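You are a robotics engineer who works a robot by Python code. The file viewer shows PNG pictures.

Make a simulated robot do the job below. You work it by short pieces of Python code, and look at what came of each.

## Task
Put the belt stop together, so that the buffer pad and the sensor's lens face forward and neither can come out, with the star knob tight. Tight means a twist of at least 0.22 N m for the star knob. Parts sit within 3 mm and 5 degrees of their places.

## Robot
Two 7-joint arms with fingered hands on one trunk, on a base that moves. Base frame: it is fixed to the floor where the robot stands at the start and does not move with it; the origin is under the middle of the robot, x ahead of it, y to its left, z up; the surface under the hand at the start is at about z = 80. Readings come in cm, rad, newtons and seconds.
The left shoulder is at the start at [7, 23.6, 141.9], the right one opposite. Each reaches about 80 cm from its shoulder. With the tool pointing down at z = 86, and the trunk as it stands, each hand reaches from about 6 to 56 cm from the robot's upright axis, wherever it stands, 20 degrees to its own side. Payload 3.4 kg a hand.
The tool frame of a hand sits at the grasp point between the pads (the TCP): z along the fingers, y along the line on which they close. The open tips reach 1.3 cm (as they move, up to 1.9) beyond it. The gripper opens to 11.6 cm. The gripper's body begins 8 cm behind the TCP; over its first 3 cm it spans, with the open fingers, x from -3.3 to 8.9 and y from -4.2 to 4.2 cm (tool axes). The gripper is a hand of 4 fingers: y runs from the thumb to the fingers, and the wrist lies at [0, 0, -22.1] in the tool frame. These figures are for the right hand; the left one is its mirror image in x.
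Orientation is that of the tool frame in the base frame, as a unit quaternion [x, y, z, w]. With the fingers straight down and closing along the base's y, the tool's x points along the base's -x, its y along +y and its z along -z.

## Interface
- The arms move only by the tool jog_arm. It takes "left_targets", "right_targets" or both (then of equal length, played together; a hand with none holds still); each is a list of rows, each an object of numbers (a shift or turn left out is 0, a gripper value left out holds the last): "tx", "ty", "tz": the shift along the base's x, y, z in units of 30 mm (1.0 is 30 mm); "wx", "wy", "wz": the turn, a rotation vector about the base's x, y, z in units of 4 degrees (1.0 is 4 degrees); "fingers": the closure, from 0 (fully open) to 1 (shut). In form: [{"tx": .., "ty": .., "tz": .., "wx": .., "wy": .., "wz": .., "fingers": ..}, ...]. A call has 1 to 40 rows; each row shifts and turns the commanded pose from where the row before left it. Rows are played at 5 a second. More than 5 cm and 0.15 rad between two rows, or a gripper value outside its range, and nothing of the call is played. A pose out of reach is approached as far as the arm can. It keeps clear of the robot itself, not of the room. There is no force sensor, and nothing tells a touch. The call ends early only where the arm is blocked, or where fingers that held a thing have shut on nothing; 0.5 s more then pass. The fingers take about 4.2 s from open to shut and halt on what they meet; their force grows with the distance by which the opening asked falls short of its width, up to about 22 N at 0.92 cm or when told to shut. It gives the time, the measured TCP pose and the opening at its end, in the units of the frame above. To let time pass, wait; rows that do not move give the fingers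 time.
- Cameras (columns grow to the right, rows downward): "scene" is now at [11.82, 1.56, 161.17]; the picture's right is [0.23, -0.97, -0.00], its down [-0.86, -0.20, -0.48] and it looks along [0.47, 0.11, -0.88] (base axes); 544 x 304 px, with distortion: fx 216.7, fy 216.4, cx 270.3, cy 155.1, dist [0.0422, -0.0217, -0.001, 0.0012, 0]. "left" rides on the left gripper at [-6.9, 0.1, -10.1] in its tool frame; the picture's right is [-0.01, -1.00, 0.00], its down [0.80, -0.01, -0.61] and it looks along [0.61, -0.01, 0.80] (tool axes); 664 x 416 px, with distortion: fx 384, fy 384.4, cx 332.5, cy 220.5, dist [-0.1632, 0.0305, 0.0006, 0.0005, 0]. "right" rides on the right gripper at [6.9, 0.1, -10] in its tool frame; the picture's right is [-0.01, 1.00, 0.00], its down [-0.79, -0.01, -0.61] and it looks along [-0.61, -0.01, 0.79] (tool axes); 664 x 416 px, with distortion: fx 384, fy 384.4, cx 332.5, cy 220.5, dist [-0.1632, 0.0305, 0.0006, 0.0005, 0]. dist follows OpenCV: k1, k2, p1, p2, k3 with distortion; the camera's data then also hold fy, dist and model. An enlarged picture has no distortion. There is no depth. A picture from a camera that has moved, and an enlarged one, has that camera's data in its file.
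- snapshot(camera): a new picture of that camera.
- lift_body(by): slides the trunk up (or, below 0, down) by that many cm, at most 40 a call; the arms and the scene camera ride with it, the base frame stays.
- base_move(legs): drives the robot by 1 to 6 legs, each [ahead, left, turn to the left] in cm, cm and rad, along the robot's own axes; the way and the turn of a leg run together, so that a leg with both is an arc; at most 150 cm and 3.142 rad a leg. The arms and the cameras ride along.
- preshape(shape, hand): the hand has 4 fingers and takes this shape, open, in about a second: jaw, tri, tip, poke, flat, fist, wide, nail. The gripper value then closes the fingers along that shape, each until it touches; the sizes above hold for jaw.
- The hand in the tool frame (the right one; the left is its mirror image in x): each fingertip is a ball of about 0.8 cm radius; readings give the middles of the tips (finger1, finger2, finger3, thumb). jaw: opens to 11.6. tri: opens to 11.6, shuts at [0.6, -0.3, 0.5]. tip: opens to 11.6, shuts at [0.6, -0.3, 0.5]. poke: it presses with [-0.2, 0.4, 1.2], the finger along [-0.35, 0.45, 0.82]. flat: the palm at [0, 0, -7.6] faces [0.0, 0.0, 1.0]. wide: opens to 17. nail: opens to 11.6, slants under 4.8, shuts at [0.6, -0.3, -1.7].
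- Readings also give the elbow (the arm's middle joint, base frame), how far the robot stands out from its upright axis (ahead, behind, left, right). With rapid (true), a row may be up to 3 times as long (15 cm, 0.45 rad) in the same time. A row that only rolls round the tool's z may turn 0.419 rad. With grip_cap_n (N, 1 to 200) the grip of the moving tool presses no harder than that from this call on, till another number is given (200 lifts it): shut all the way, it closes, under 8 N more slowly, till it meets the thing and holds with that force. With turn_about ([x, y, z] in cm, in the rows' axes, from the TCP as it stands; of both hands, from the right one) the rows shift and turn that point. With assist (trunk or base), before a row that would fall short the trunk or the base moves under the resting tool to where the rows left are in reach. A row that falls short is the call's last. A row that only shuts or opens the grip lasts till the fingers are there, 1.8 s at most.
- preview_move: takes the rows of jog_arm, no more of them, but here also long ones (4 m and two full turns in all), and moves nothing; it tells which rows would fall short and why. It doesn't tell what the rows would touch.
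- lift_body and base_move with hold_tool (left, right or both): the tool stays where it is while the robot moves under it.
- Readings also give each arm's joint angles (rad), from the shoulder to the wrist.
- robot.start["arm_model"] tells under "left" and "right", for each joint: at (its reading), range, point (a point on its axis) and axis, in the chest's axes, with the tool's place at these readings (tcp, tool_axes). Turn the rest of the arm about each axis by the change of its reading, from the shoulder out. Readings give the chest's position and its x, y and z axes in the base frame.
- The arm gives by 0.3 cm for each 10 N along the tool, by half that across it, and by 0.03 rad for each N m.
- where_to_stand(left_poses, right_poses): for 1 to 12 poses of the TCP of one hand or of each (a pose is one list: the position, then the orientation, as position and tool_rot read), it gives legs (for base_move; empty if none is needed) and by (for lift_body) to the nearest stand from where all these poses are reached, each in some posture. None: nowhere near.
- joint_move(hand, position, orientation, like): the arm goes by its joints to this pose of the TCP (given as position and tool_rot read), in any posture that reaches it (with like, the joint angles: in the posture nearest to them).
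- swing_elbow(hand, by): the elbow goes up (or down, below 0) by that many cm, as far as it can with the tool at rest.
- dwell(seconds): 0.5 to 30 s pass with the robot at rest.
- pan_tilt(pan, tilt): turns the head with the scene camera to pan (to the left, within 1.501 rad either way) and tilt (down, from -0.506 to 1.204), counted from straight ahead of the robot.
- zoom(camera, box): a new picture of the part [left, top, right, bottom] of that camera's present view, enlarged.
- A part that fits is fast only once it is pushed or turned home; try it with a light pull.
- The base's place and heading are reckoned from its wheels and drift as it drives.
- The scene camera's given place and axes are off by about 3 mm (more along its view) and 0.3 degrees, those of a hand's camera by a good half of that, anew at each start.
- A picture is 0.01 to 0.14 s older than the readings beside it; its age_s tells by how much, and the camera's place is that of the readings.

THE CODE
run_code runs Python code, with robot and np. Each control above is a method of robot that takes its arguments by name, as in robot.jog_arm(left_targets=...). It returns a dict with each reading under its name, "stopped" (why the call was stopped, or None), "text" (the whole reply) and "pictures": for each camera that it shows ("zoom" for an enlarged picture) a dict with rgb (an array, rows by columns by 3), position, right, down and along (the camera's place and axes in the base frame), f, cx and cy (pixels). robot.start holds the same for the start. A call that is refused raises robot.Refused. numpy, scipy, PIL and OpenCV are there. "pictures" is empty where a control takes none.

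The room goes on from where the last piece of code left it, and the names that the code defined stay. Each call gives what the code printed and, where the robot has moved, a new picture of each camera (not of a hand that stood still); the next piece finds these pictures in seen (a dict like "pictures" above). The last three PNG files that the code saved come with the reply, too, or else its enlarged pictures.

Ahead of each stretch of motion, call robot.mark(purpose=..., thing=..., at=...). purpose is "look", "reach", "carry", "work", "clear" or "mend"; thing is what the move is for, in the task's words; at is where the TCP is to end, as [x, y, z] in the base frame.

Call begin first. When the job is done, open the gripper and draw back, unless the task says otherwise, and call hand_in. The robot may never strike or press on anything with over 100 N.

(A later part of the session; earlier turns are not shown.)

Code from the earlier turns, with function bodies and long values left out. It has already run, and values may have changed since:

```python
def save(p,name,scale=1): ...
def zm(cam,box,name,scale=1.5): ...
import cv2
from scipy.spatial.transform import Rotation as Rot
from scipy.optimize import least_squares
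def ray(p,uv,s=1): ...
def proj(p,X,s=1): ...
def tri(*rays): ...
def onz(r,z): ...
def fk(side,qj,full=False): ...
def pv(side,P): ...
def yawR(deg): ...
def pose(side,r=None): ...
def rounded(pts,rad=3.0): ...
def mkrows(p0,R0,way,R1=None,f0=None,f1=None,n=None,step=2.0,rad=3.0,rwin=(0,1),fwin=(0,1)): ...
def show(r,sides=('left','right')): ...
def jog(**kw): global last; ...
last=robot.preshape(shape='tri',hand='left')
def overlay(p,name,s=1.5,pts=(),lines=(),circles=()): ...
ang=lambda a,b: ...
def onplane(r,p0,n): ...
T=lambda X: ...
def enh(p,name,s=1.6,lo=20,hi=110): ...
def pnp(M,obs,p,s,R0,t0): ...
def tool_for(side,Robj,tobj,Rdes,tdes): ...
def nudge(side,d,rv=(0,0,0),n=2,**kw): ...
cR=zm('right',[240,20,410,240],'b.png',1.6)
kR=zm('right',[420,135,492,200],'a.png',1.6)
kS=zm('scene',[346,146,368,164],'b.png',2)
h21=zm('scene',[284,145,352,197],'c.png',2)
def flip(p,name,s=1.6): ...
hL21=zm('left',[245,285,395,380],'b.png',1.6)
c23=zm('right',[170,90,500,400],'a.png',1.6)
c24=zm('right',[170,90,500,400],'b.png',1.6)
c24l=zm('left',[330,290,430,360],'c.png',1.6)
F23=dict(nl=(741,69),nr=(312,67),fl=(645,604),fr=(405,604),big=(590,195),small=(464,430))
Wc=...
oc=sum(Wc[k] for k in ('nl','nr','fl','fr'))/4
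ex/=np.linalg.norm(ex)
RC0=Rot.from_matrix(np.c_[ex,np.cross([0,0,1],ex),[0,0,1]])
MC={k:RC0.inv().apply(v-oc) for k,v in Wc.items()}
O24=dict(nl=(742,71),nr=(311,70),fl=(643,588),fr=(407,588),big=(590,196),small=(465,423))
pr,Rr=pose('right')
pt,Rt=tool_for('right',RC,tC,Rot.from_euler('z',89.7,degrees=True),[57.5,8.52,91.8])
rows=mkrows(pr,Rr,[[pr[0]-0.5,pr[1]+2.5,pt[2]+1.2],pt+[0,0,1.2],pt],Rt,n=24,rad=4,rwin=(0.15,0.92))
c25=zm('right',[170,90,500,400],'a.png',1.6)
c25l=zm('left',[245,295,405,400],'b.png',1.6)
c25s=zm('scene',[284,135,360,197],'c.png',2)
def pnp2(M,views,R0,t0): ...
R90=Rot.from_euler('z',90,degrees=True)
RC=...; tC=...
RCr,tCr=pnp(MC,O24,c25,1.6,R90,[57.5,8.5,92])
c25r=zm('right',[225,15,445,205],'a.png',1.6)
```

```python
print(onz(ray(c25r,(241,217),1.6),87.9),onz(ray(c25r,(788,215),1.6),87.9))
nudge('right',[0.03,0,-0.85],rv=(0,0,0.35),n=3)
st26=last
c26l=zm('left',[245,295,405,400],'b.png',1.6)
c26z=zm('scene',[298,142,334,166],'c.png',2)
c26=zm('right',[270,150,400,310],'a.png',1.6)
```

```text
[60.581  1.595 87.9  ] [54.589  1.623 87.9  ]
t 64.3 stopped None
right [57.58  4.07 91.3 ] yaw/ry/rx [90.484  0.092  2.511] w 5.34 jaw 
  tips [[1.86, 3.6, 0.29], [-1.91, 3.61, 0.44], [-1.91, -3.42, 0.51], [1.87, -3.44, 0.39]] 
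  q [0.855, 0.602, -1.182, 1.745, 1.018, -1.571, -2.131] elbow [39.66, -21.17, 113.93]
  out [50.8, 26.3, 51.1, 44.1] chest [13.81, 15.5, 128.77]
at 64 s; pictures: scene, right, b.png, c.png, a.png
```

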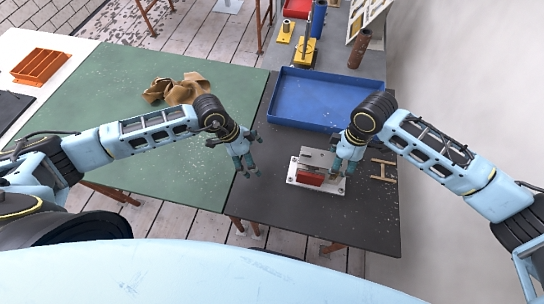

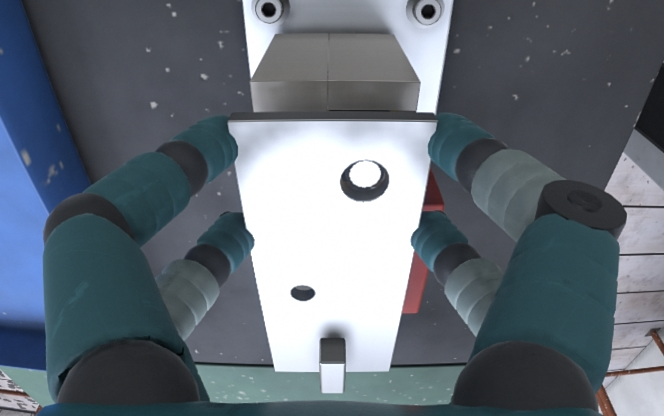

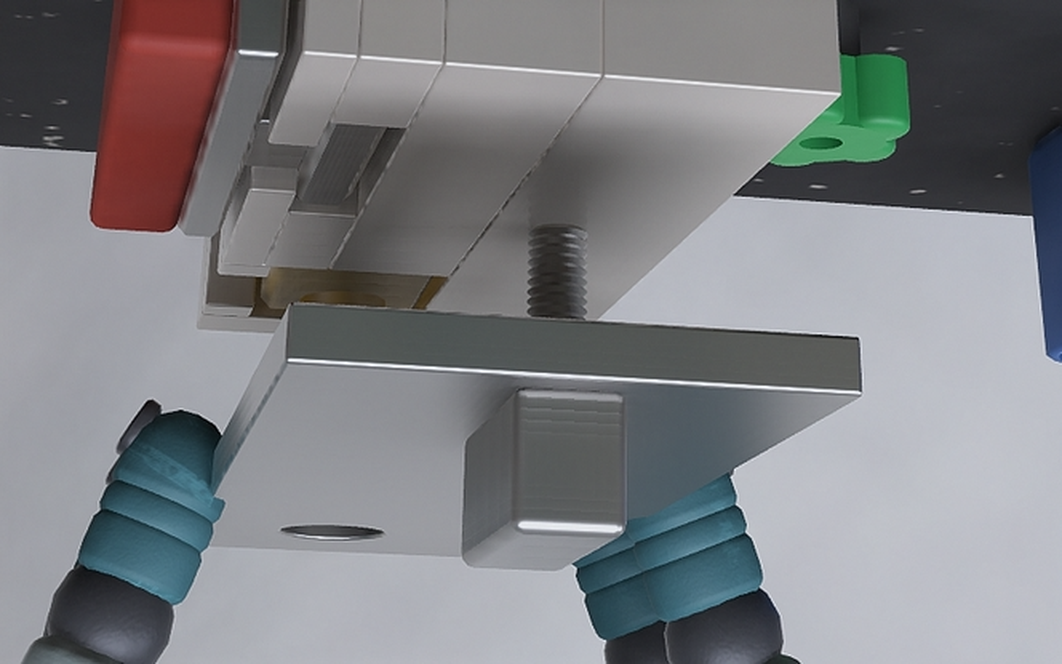

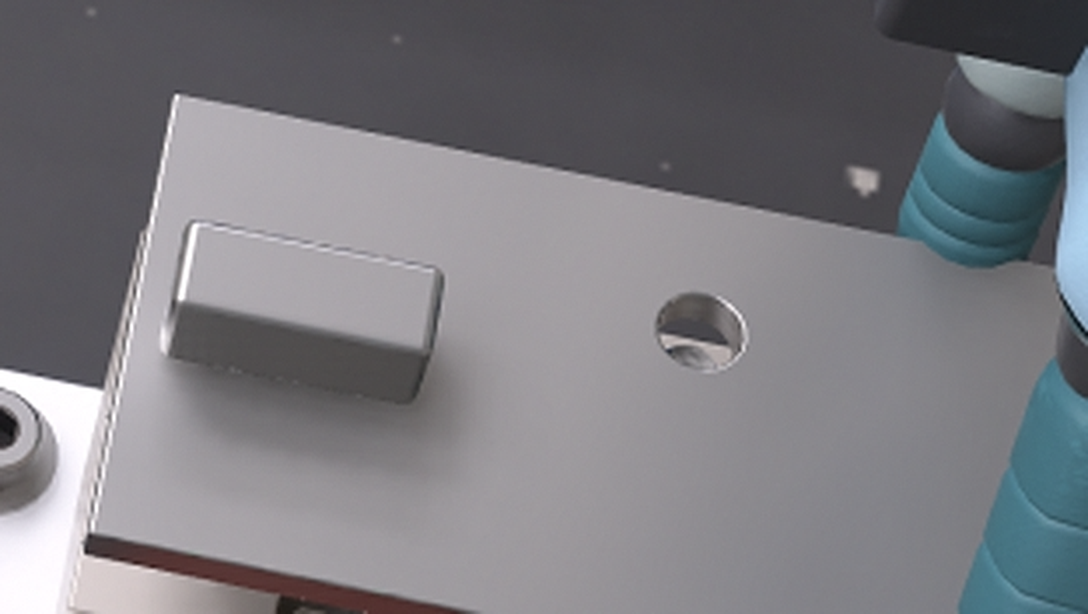

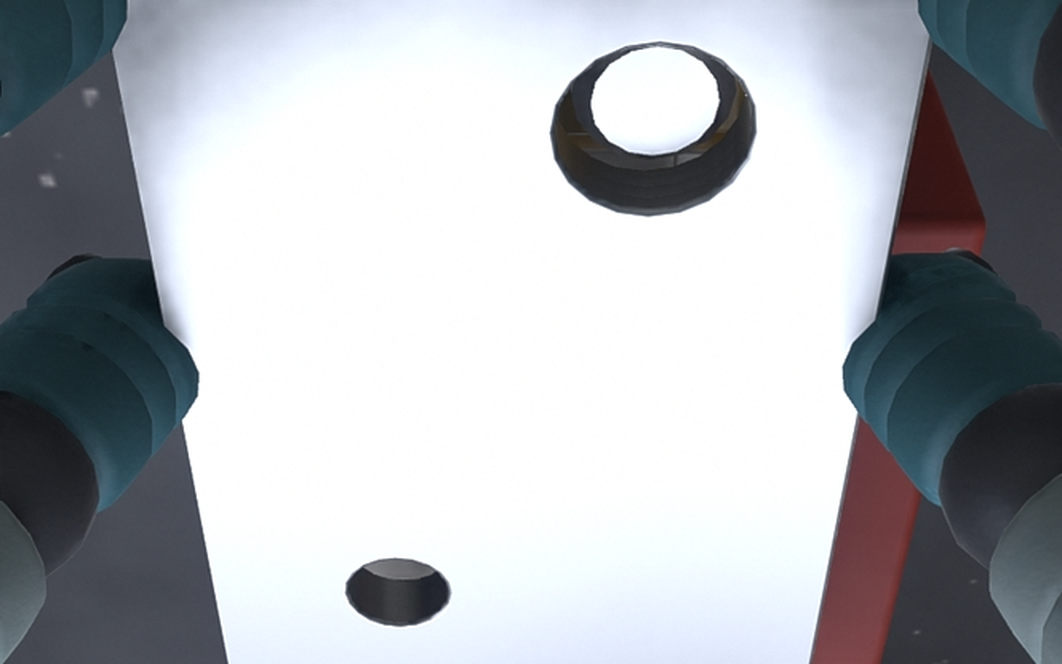

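```python
RC,tC=pnp2(MC,[(c26z,2,dict(fl=(88,533),fr=(176,94),small=(701,332)),1),(c26l,1.6,dict(fl=(286,360),fr=(862,393),big=(332,532)),1)],R90,[57.5,8.5,91])
hs,hb=RC.apply(MC['small'])+tC,RC.apply(MC['big'])+tC; print('holes',hs,hb)
d=np.array([58.715,9.04])-hs[:2]; print(d)
d=np.clip(d*0.8,-0.2,0.2)
jog(right_targets=[dict(tx=d[0]/3,ty=d[1]/3,tz=-0.1/3)]+[dict(tz=-0.25/3)]*4);
st27=last
c27l=zm('left',[245,295,405,400],'b.png',1.6)
c27z=zm('scene',[298,142,334,166],'c.png',2)
c27=zm('right',[270,150,400,310],'a.png',1.6)
```

```text
rms 0.009 t [57.616  8.477 91.139] ZYX [89.768  0.042 -0.325]
holes [58.837  8.995 91.145] [56.597  3.573 91.136]
[-0.122  0.045]
t 65.6 stopped None
right [57.66  4.21 90.14] yaw/ry/rx [90.562  0.256  2.512] w 5.34 jaw 
  tips [[1.86, 3.6, 0.29], [-1.91, 3.61, 0.44], [-1.91, -3.42, 0.51], [1.87, -3.44, 0.39]] 
  q [0.841, 0.595, -1.19, 1.721, 1.005, -1.548, -2.142] elbow [39.12, -21.29, 113.7]
  out [50.9, 26.3, 51.1, 43.9] chest [13.8, 15.49, 128.77]
at 66 s; pictures: scene, right, b.png, c.png, a.png
```

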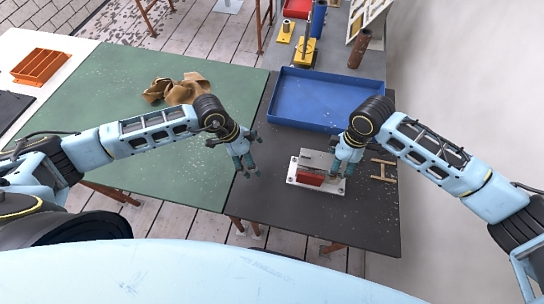

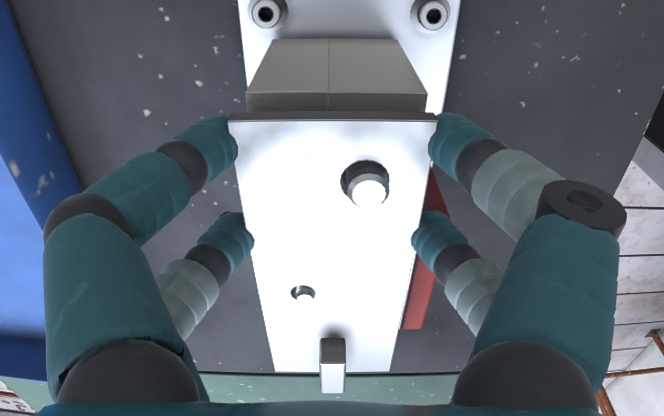

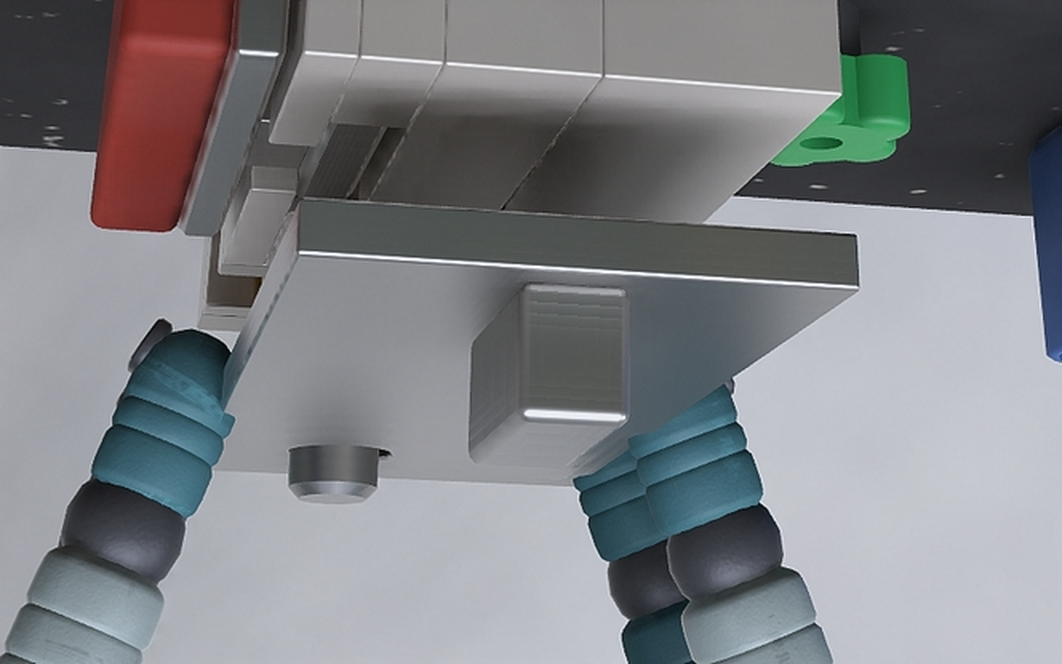

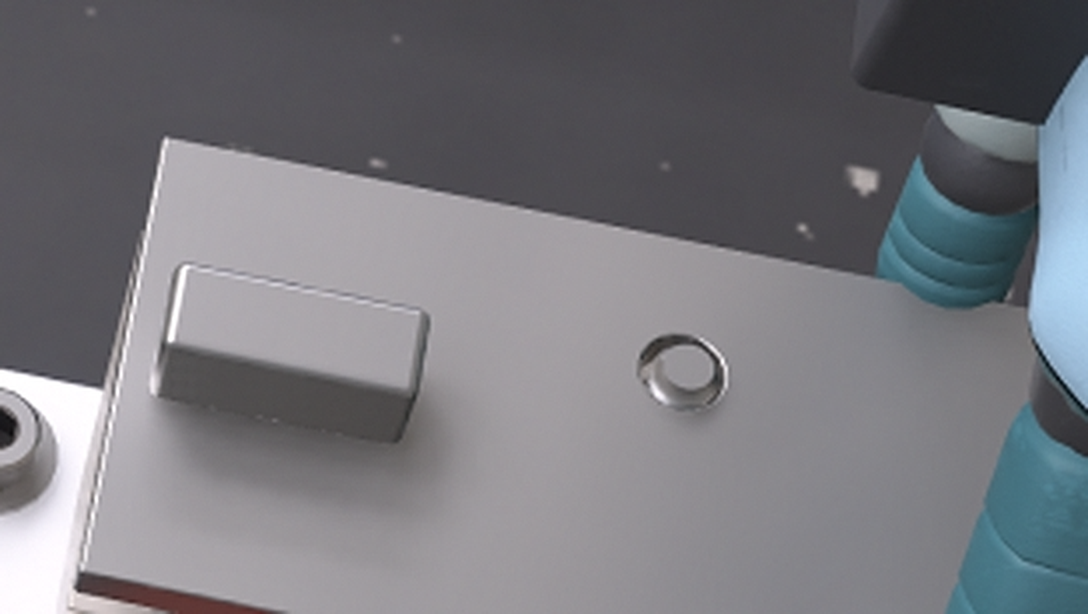

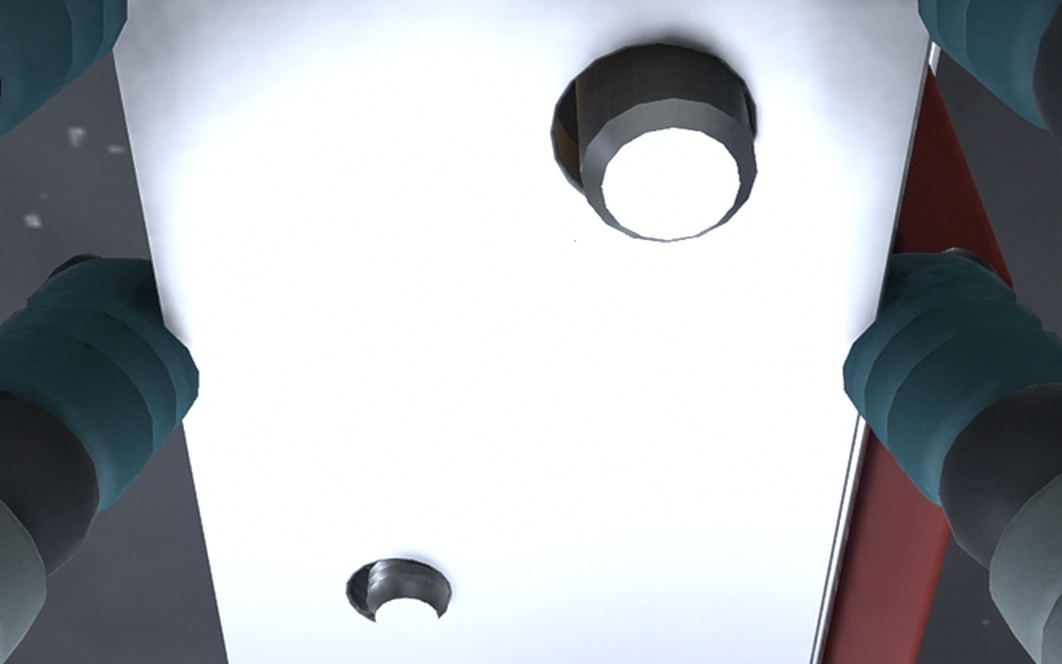

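```python
RC,tC=pnp2(MC,[(c27z,2,dict(fl=(80,572),fr=(165,138),small=(683,371)),1),(c27l,1.6,dict(fl=(297,252),fr=(859,288)),1)],R90,[57.5,8.5,90])
nudge('right',[-0.12,-0.05,88.58-tC[2]],n=5)
st28=last
c28l=zm('left',[245,295,405,400],'b.png',1.6)
c28s=zm('scene',[284,140,356,197],'c.png',2)
c28=zm('right',[170,90,500,400],'a.png',1.6)
```

```text
rms 0.01 t [57.661  8.459 90.093] ZYX [89.881  0.285 -0.217]
t 66.8 stopped None
right [57.55  4.23 88.69] yaw/ry/rx [90.562  0.256  2.512] w 5.32 jaw 
  tips [[1.86, 3.6, 0.29], [-1.91, 3.61, 0.44], [-1.91, -3.42, 0.51], [1.87, -3.44, 0.39]] 
  q [0.824, 0.586, -1.204, 1.698, 0.984, -1.517, -2.147] elbow [39.09, -21.18, 112.94]
  out [50.7, 26.3, 51.1, 43.7] chest [13.78, 15.5, 128.78]
at 67 s; pictures: scene, right, b.png, c.png, a.png
```

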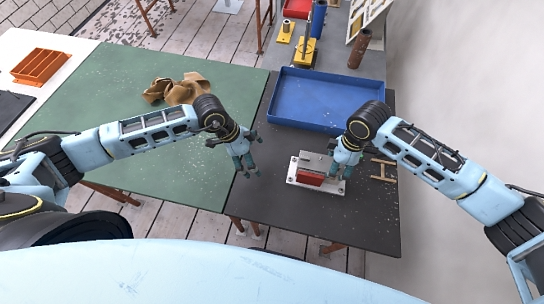

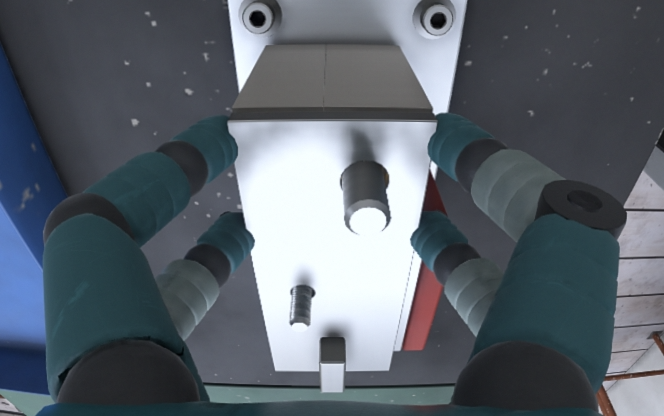

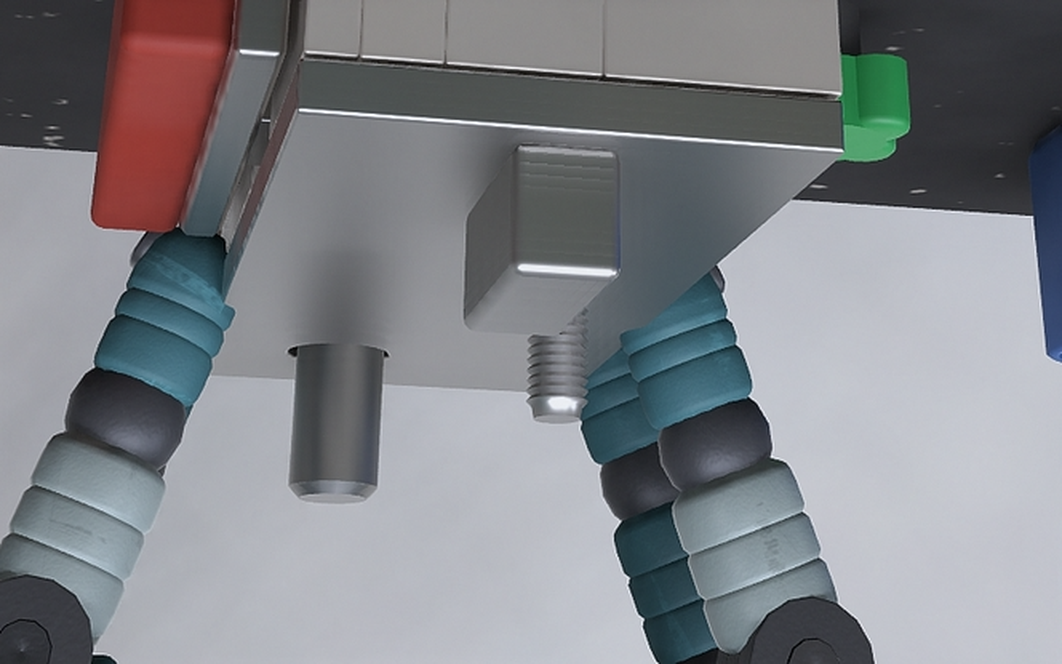

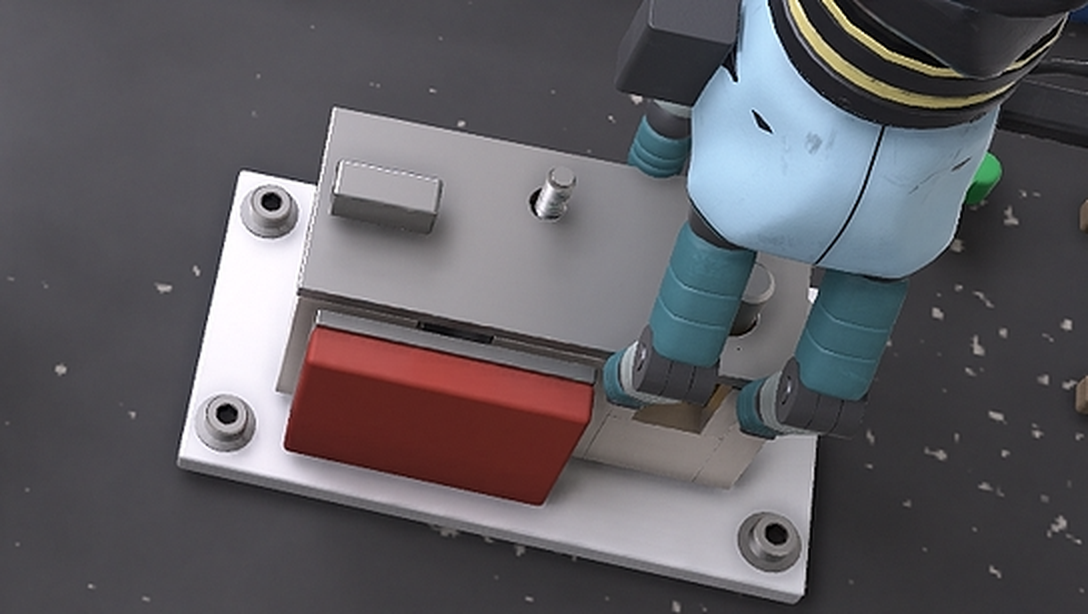

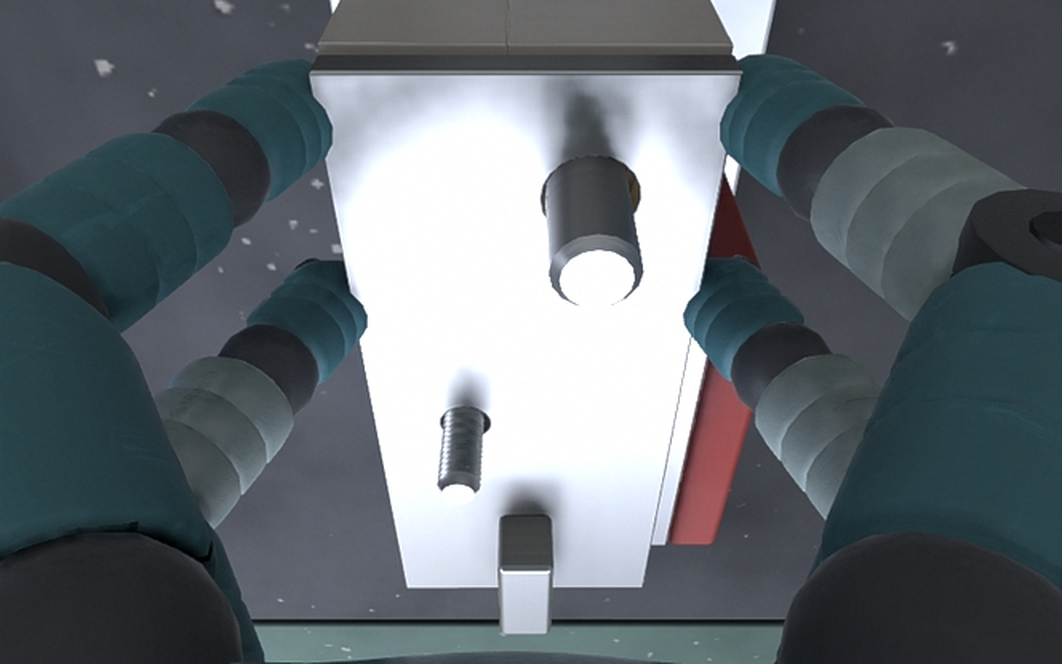

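```python
nudge('right',[0,0,-0.08],n=1)
robot.mark(purpose="clear",thing="cover plate",at=[57.5,4.2,93.5])
jog(right_targets=[dict(fingers=0.35)]);
print('tab top far-left corner',*tri(ray(c28s,(338,160),2),ray(c28l,(617,274),1.6)))
print('tab right end',onz(ray(c28s,(442,180),2),90.0))
print('knob top',*tri(ray(kR,(558,400),1.6),ray(kS,(549,273),2),ray(c24l,(463,264),1.6)))
# fit the knob outline (5 lobes) to the green mask in the right-camera picture
def gmask(p):
    a=p['rgb'].astype(int); return ((a[...,1]-a[...,0]>18)&(a[...,1]-a[...,2]>12)).astype(np.uint8)
def kmask(p,c,phi,rc=1.35,rl=0.62,rp=1.35,hh=1.6,R=None):
    m=np.zeros(p['rgb'].shape[:2],np.uint8); t=np.linspace(0,2*np.pi,40,endpoint=False); R=R or Rot.identity()
    for (o,r,ch) in [((0,0),rc,0)]+[((rp*np.cos(np.radians(phi+72*i)),rp*np.sin(np.radians(phi+72*i))),rl,0.15) for i in range(5)]:
        P=np.concatenate([np.c_[o[0]+rr*np.cos(t),o[1]+rr*np.sin(t),np.full(40,z)] for rr,z in ((r-ch,0),(r,-ch),(r,-hh+ch),(r-ch,-hh))])
        U=proj(p,R.apply(P)+c); cv2.fillConvexPoly(m,cv2.convexHull((U*16).astype(np.int32)),255,cv2.LINE_AA,4)
    return m/255.
from scipy.optimize import minimize
gR,gS=gmask(kR),gmask(kS)
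def cost(x): return np.abs(kmask(kR,onz(ray(kR,(558,400),1.6),82.65),*x)-gR).mean()+np.abs(kmask(kS,onz(ray(kS,(549,273),2),82.65),*x)-gS).mean()
best=min((minimize(cost,[p0,1.35,0.62,1.35,1.6],method='Nelder-Mead',options=dict(maxfev=300)) for p0 in (10,35,60)),key=lambda o:o.fun); print(best.x,best.fun)
```

```text
t 67.1 stopped None
right [57.55  4.22 88.68] yaw/ry/rx [90.562  0.256  2.512] w 5.32 jaw 
  tips [[1.86, 3.6, 0.29], [-1.91, 3.61, 0.44], [-1.91, -3.42, 0.51], [1.87, -3.44, 0.39]] 
  q [0.824, 0.586, -1.204, 1.698, 0.984, -1.517, -2.147] elbow [39.09, -21.18, 112.94]
  out [50.7, 26.3, 51.1, 43.7] chest [13.77, 15.51, 128.78]
t 68.5 stopped None
right [57.48  4.4  88.65] yaw/ry/rx [90.404  0.089  2.351] w 7.6 jaw 
  tips [[1.92, 4.59, 0.62], [-1.89, 4.69, 0.62], [-1.86, -4.64, 0.47], [1.96, -4.58, 0.48]] 
  q [0.822, 0.585, -1.206, 1.691, 0.983, -1.515, -2.149] elbow [39.09, -21.0, 112.85]
  out [51.0, 26.3, 51.1, 43.6] chest [13.71, 15.47, 128.72]
tab top far-left corner [58.075 15.199 90.017] [0.024 0.024]
tab right end [58.092 12.231 90.   ]
knob top [66.834 -3.836 82.719] [0.007 0.042 0.049]
[44.116  1.3    0.648  1.259  1.553] 0.005229496507593833
at 68 s; pictures: scene, right
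```

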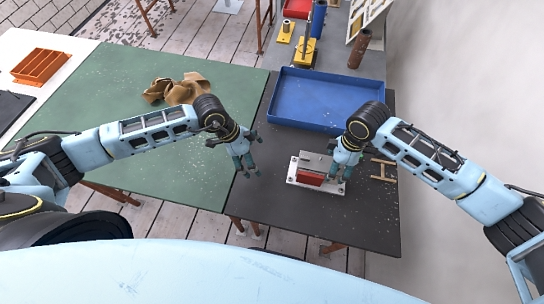

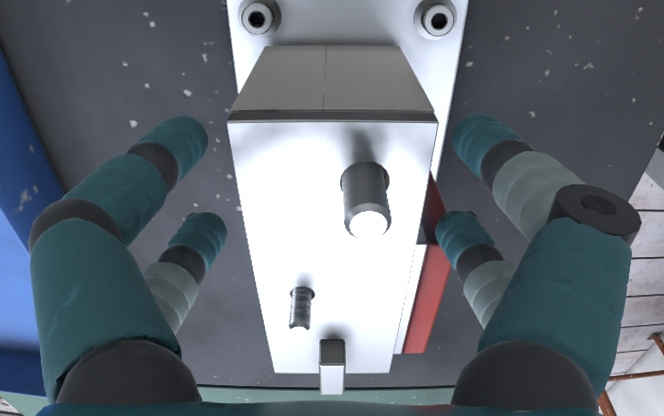

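```python
robot.mark(purpose="reach",thing="star knob",at=[66.85,-3.83,82.65])
pr,Rr=pose('right')
rows=mkrows(pr,Rr,[[pr[0],pr[1],93.6],[66.85,-3.8,93.0],[66.85,-3.8,84.8]],yawR(80.1),0.35,0.62,n=17,rad=2.5,rwin=(0.2,0.9),fwin=(0.45,1))
print(robot.preview_move(right_targets=rows)['text'])
jog(right_targets=rows);
st30=last; k30=zm('right',[215,70,450,270],'a.png',1.6)
h30=zm('scene',[284,140,356,197],'b.png',2)
```

```text
every row is in reach
right fingertips at the last pose, as now bent (base frame): [[61.9, -5.2, 84.1], [62.6, -1.4, 84.1], [71.6, -3.0, 84.1], [71.0, -6.7, 84.1]]
t 72.4 stopped None
right [66.85 -3.95 84.73] yaw/ry/rx [80.433 -0.276  0.383] w 4.25 jaw 
  tips [[1.96, 2.98, 0.51], [-1.83, 3.02, 0.57], [-1.91, -2.99, 0.51], [1.9, -3.03, 0.46]] 
  q [0.885, 0.504, -1.148, 1.187, 1.007, -1.388, -2.368] elbow [40.76, -19.29, 113.82]
  out [60.0, 26.3, 51.1, 42.1] chest [13.74, 15.46, 128.72]
at 72 s; pictures: scene, right, a.png, b.png
```

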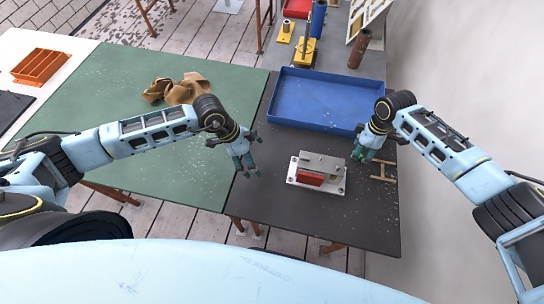

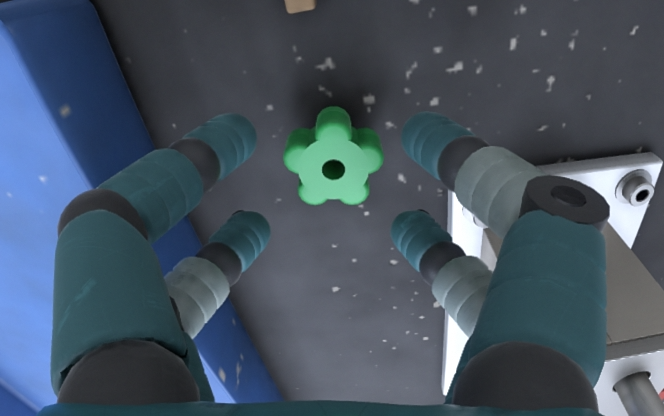

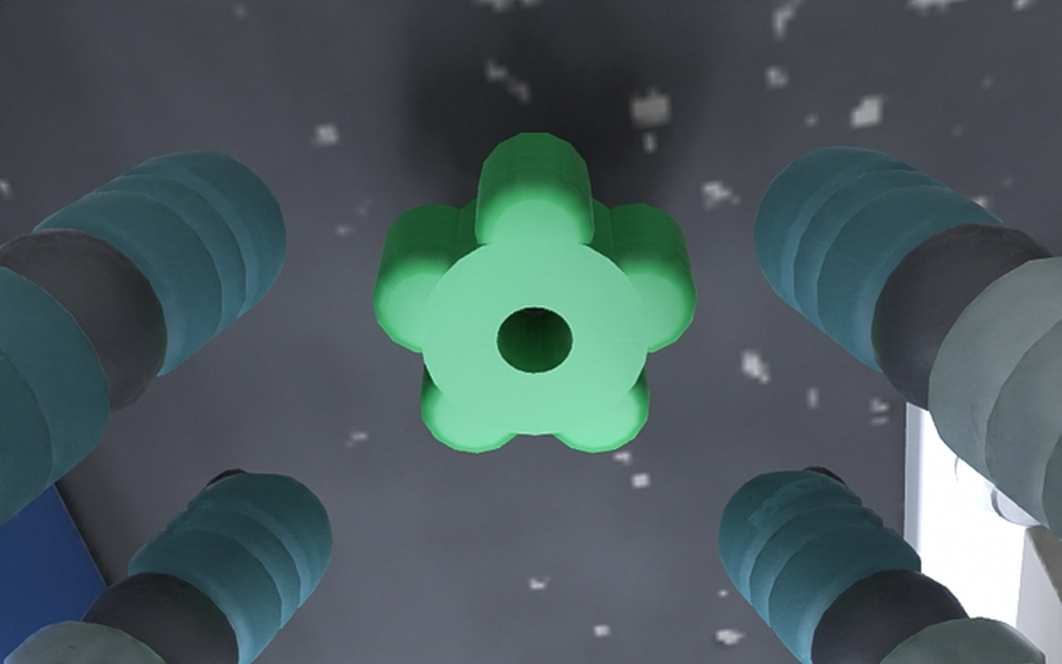

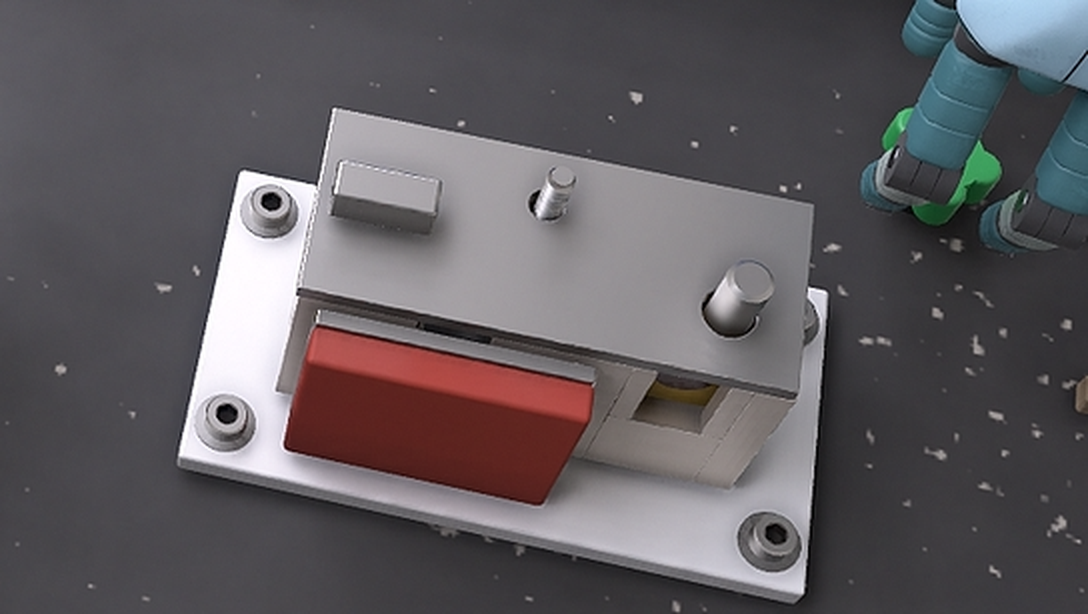

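```python
pr,Rr=pose('right')
K=onz(ray(k30,(535,340),1.6),82.62); print(K,Rr.inv().apply(K-pr), tri(ray(k30,(535,340),1.6),ray(kR,(558,400),1.6)))
d=np.array([(K[0]+66.84)/2,(K[1]-3.84)/2,82.58])-pr; print(d)
nudge('right',d,n=4)
k31=zm('right',[215,90,450,290],'a.png',1.6); st31=last
jog(right_targets=[dict(fingers=1.0)],grip_cap_n=12);
st32=last; k32=zm('right',[215,90,450,290],'b.png',1.6)
k32l=zm('left',[345,295,415,350],'c.png',1.6)
```

```text
[66.871 -3.679 82.62 ] [-0.255  0.032  2.112] (array([66.841, -3.81 , 82.767]), array([0.043, 0.043]))
[ 0.006  0.191 -2.15 ]
t 73.8 stopped None
right [66.74 -3.8  82.54] yaw/ry/rx [80.346 -0.29   0.545] w 4.3 jaw 
  tips [[1.96, 2.98, 0.51], [-1.83, 3.02, 0.57], [-1.91, -2.99, 0.51], [1.9, -3.03, 0.46]] 
  q [0.866, 0.466, -1.159, 1.108, 0.993, -1.337, -2.393] elbow [40.71, -18.06, 113.12]
  out [60.1, 26.3, 51.1, 41.0] chest [13.74, 15.46, 128.72]
t 75.8 stopped None
right [66.74 -3.79 82.52] yaw/ry/rx [80.346 -0.29   0.545] w 0.59 jaw 
  tips [[1.87, 0.99, 0.39], [-1.86, 1.09, 0.35], [-1.85, -0.29, 0.11], [1.96, -1.05, 0.48]] 
  q [0.866, 0.464, -1.159, 1.108, 0.993, -1.335, -2.393] elbow [40.71, -18.06, 113.12]
  out [58.7, 26.3, 51.1, 41.0] chest [13.74, 15.46, 128.72]
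at 76 s; pictures: scene, right, a.png, b.png, c.png
```

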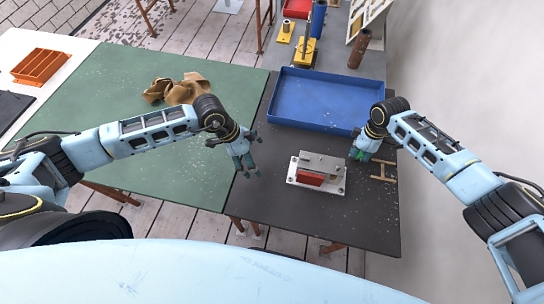

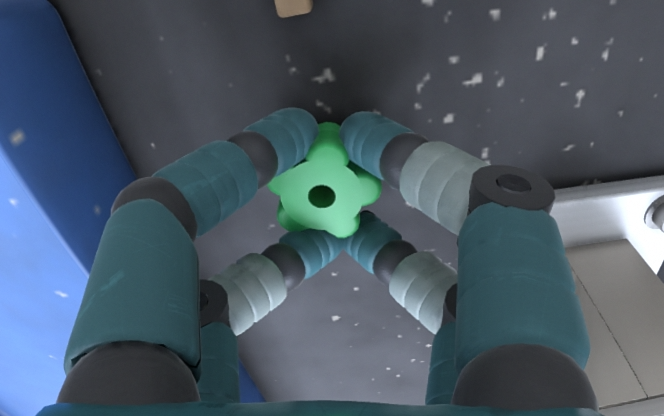

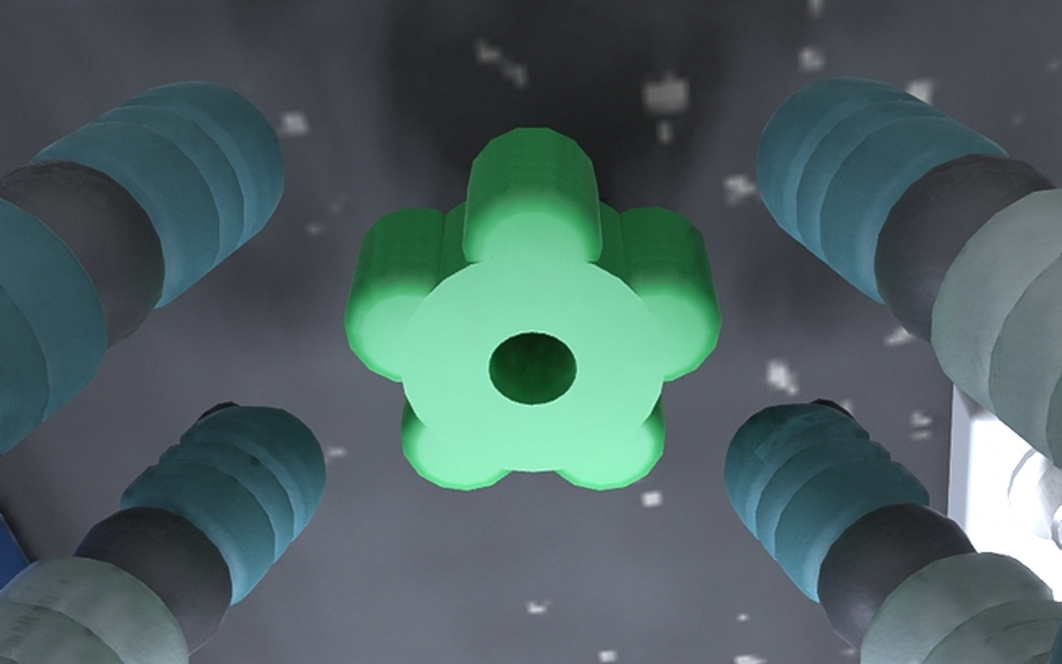

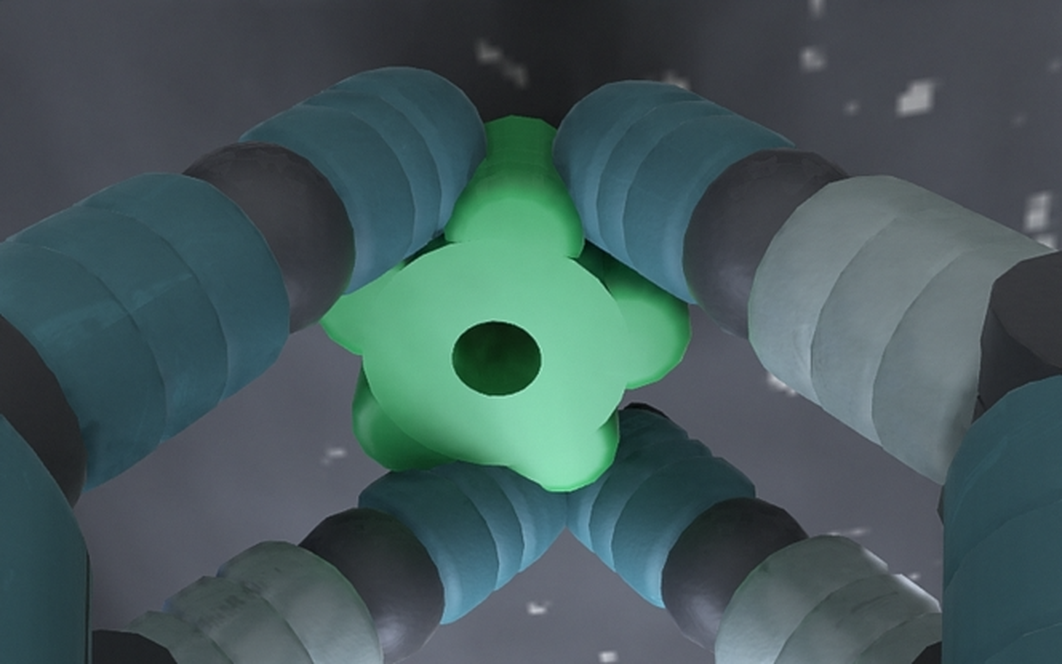

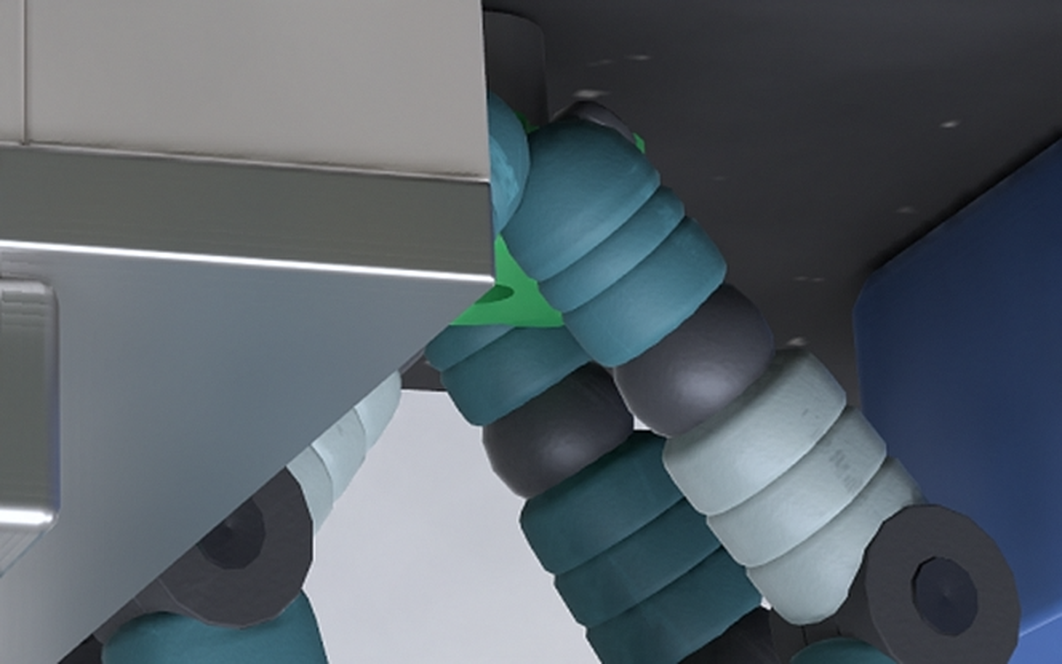

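```python
robot.mark(purpose="carry",thing="star knob",at=[58.7,9.04,92.8])
nudge('right',[0,0,2.2],n=4)
st33=last; k33=zm('right',[215,90,450,290],'b.png',1.6)
k33l=zm('left',[335,305,405,360],'c.png',1.6)
k33s=zm('scene',[346,142,376,166],'a.png',2)
```

```text
t 77.0 stopped None
right [66.73 -3.83 84.61] yaw/ry/rx [80.346 -0.364  0.457] w 0.69 jaw 
  tips [[1.87, 0.99, 0.39], [-1.86, 1.09, 0.35], [-1.85, -0.29, 0.11], [1.96, -1.05, 0.48]] 
  q [0.901, 0.508, -1.182, 1.185, 1.026, -1.372, -2.358] elbow [40.8, -19.26, 113.88]
  out [58.7, 26.3, 51.1, 42.0] chest [13.74, 15.46, 128.76]
at 77 s; pictures: scene, right, b.png, c.png, a.png
```

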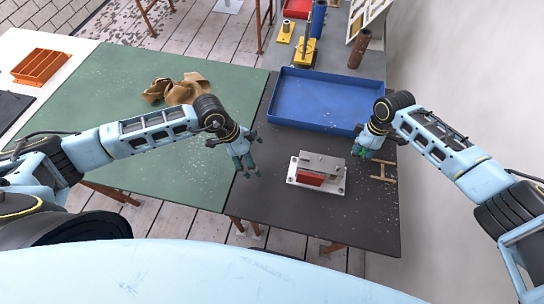

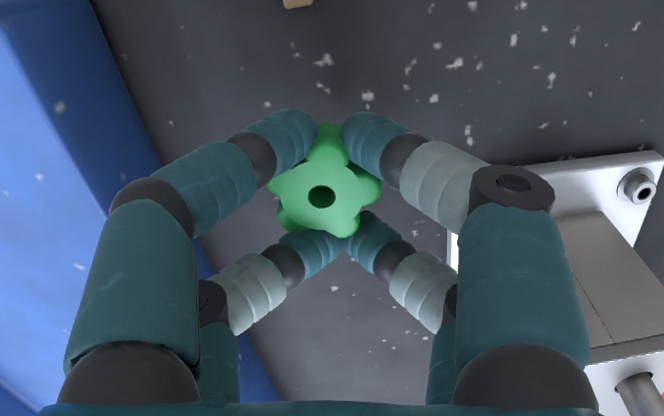

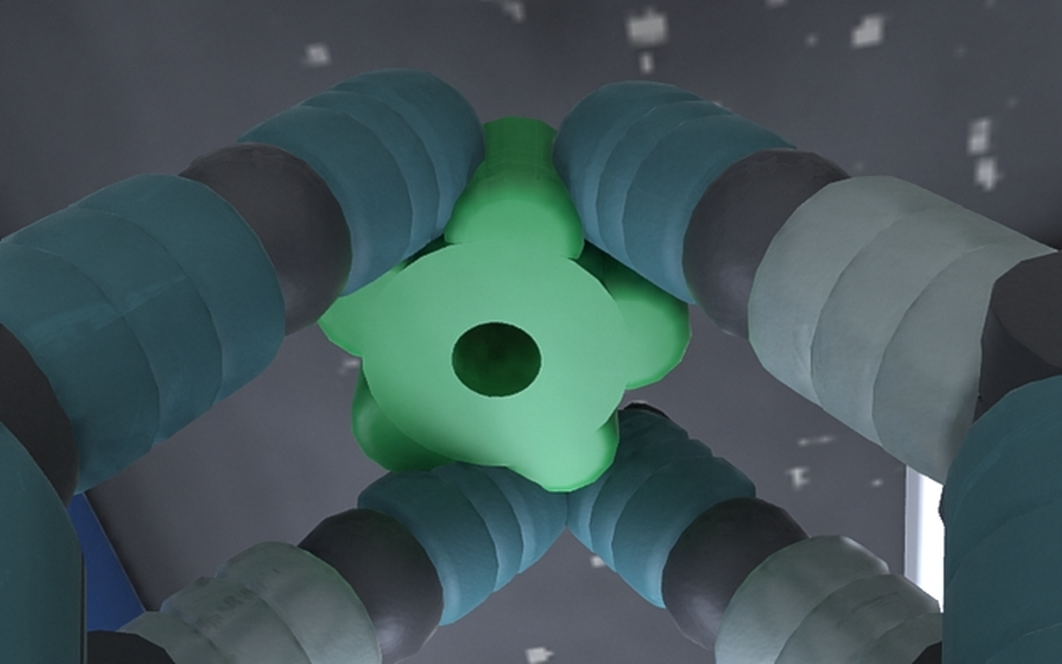

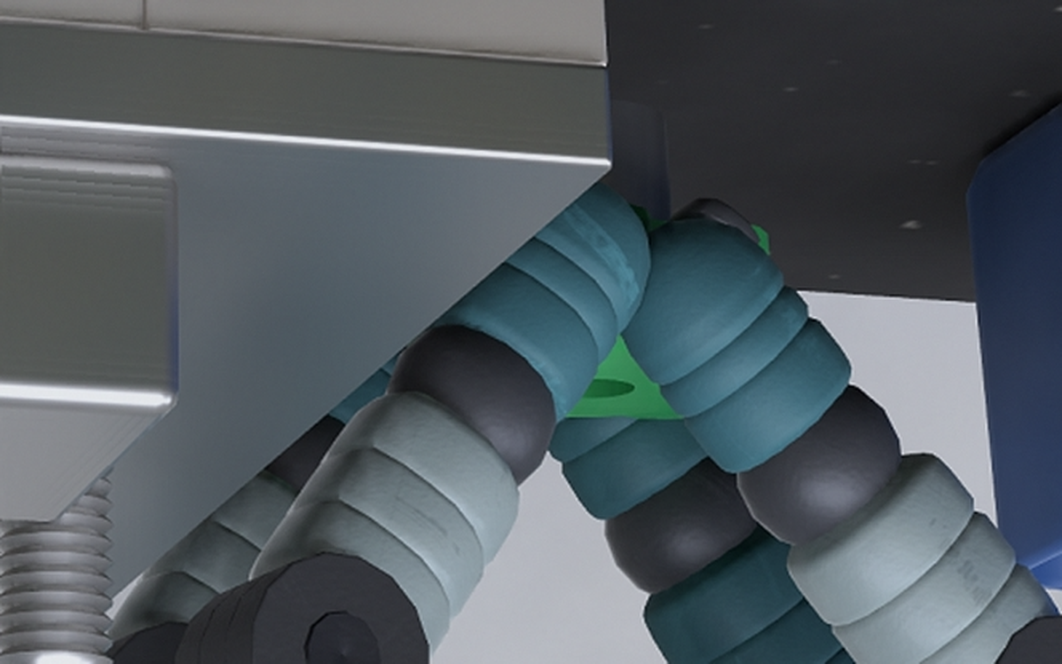

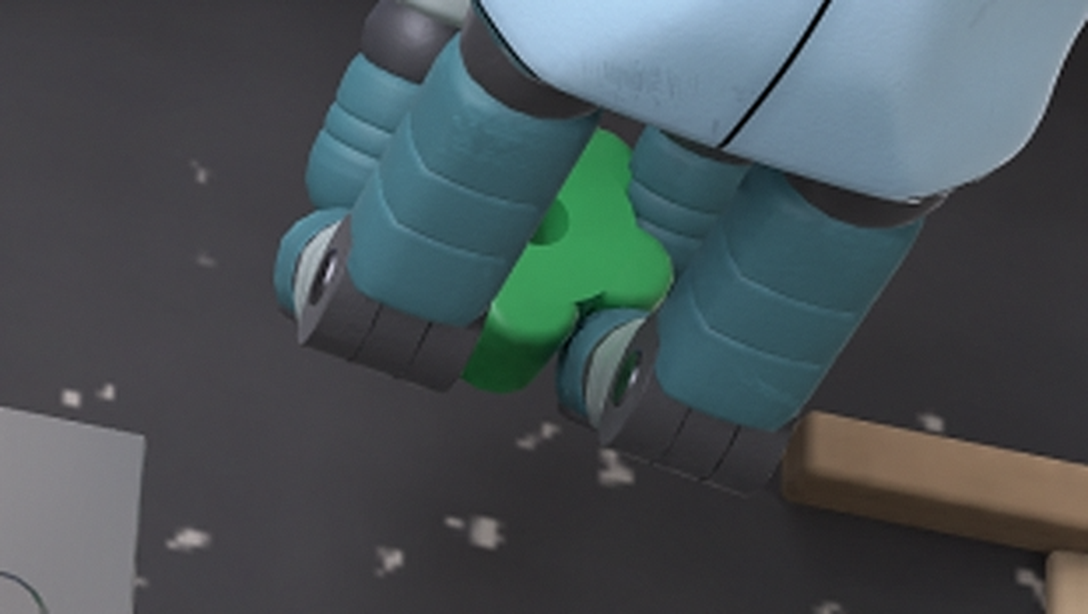

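```python
pr,Rr=pose('right')
K,e=tri(ray(k33,(497,360),1.6),ray(k33l,(595,388),1.6),ray(k33s,(541,220),2)); print(K,e,Rr.inv().apply(K-pr))
kt=Rr.inv().apply(onz(ray(k33,(497,360),1.6),pr[2]+0.17)-pr); print(kt)
Rt=yawR(130); pt=np.array([58.72,9.06,93.75])-Rt.apply(kt); print(pt)
rows=mkrows(pr,Rr,[[pr[0]-1,pr[1]+1.5,95.2],[pt[0],pt[1],95.2],pt],Rt,n=17,rad=3.5,rwin=(0.3,1))
print(robot.preview_move(right_targets=rows)['text'])
jog(right_targets=rows);
st34=last; k34=zm('right',[215,90,450,290],'a.png',1.6)
k34l=zm('left',[275,330,385,400],'b.png',1.6)
k34s=zm('scene',[308,140,344,168],'c.png',2)
```

```text
[67.099 -4.079 84.915] [0.083 0.082 0.101] [ 0.181 -0.407 -0.305]
[ 0.003 -0.372 -0.168]
[58.433  8.823 93.582]
every row is in reach
right fingertips at the last pose, as now bent (base frame): [[58.9, 6.6, 93.2], [56.4, 9.5, 93.2], [57.5, 10.4, 93.5], [60.6, 8.0, 93.1]]
t 81.0 stopped None
right [58.42  8.89 93.51] yaw/ry/rx [129.689  -0.061  -0.409] w 0.62 jaw 
  tips [[1.9, 0.99, 0.43], [-1.86, 1.09, 0.35], [-1.93, -0.28, 0.09], [1.94, -1.14, 0.5]] 
  q [1.012, 0.442, -1.295, 1.646, 1.068, -1.625, -2.71] elbow [42.9, -17.56, 115.87]
  out [52.0, 26.3, 51.1, 39.6] chest [13.73, 15.5, 128.76]
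at 81 s; pictures: scene, right, a.png, b.png, c.png
```

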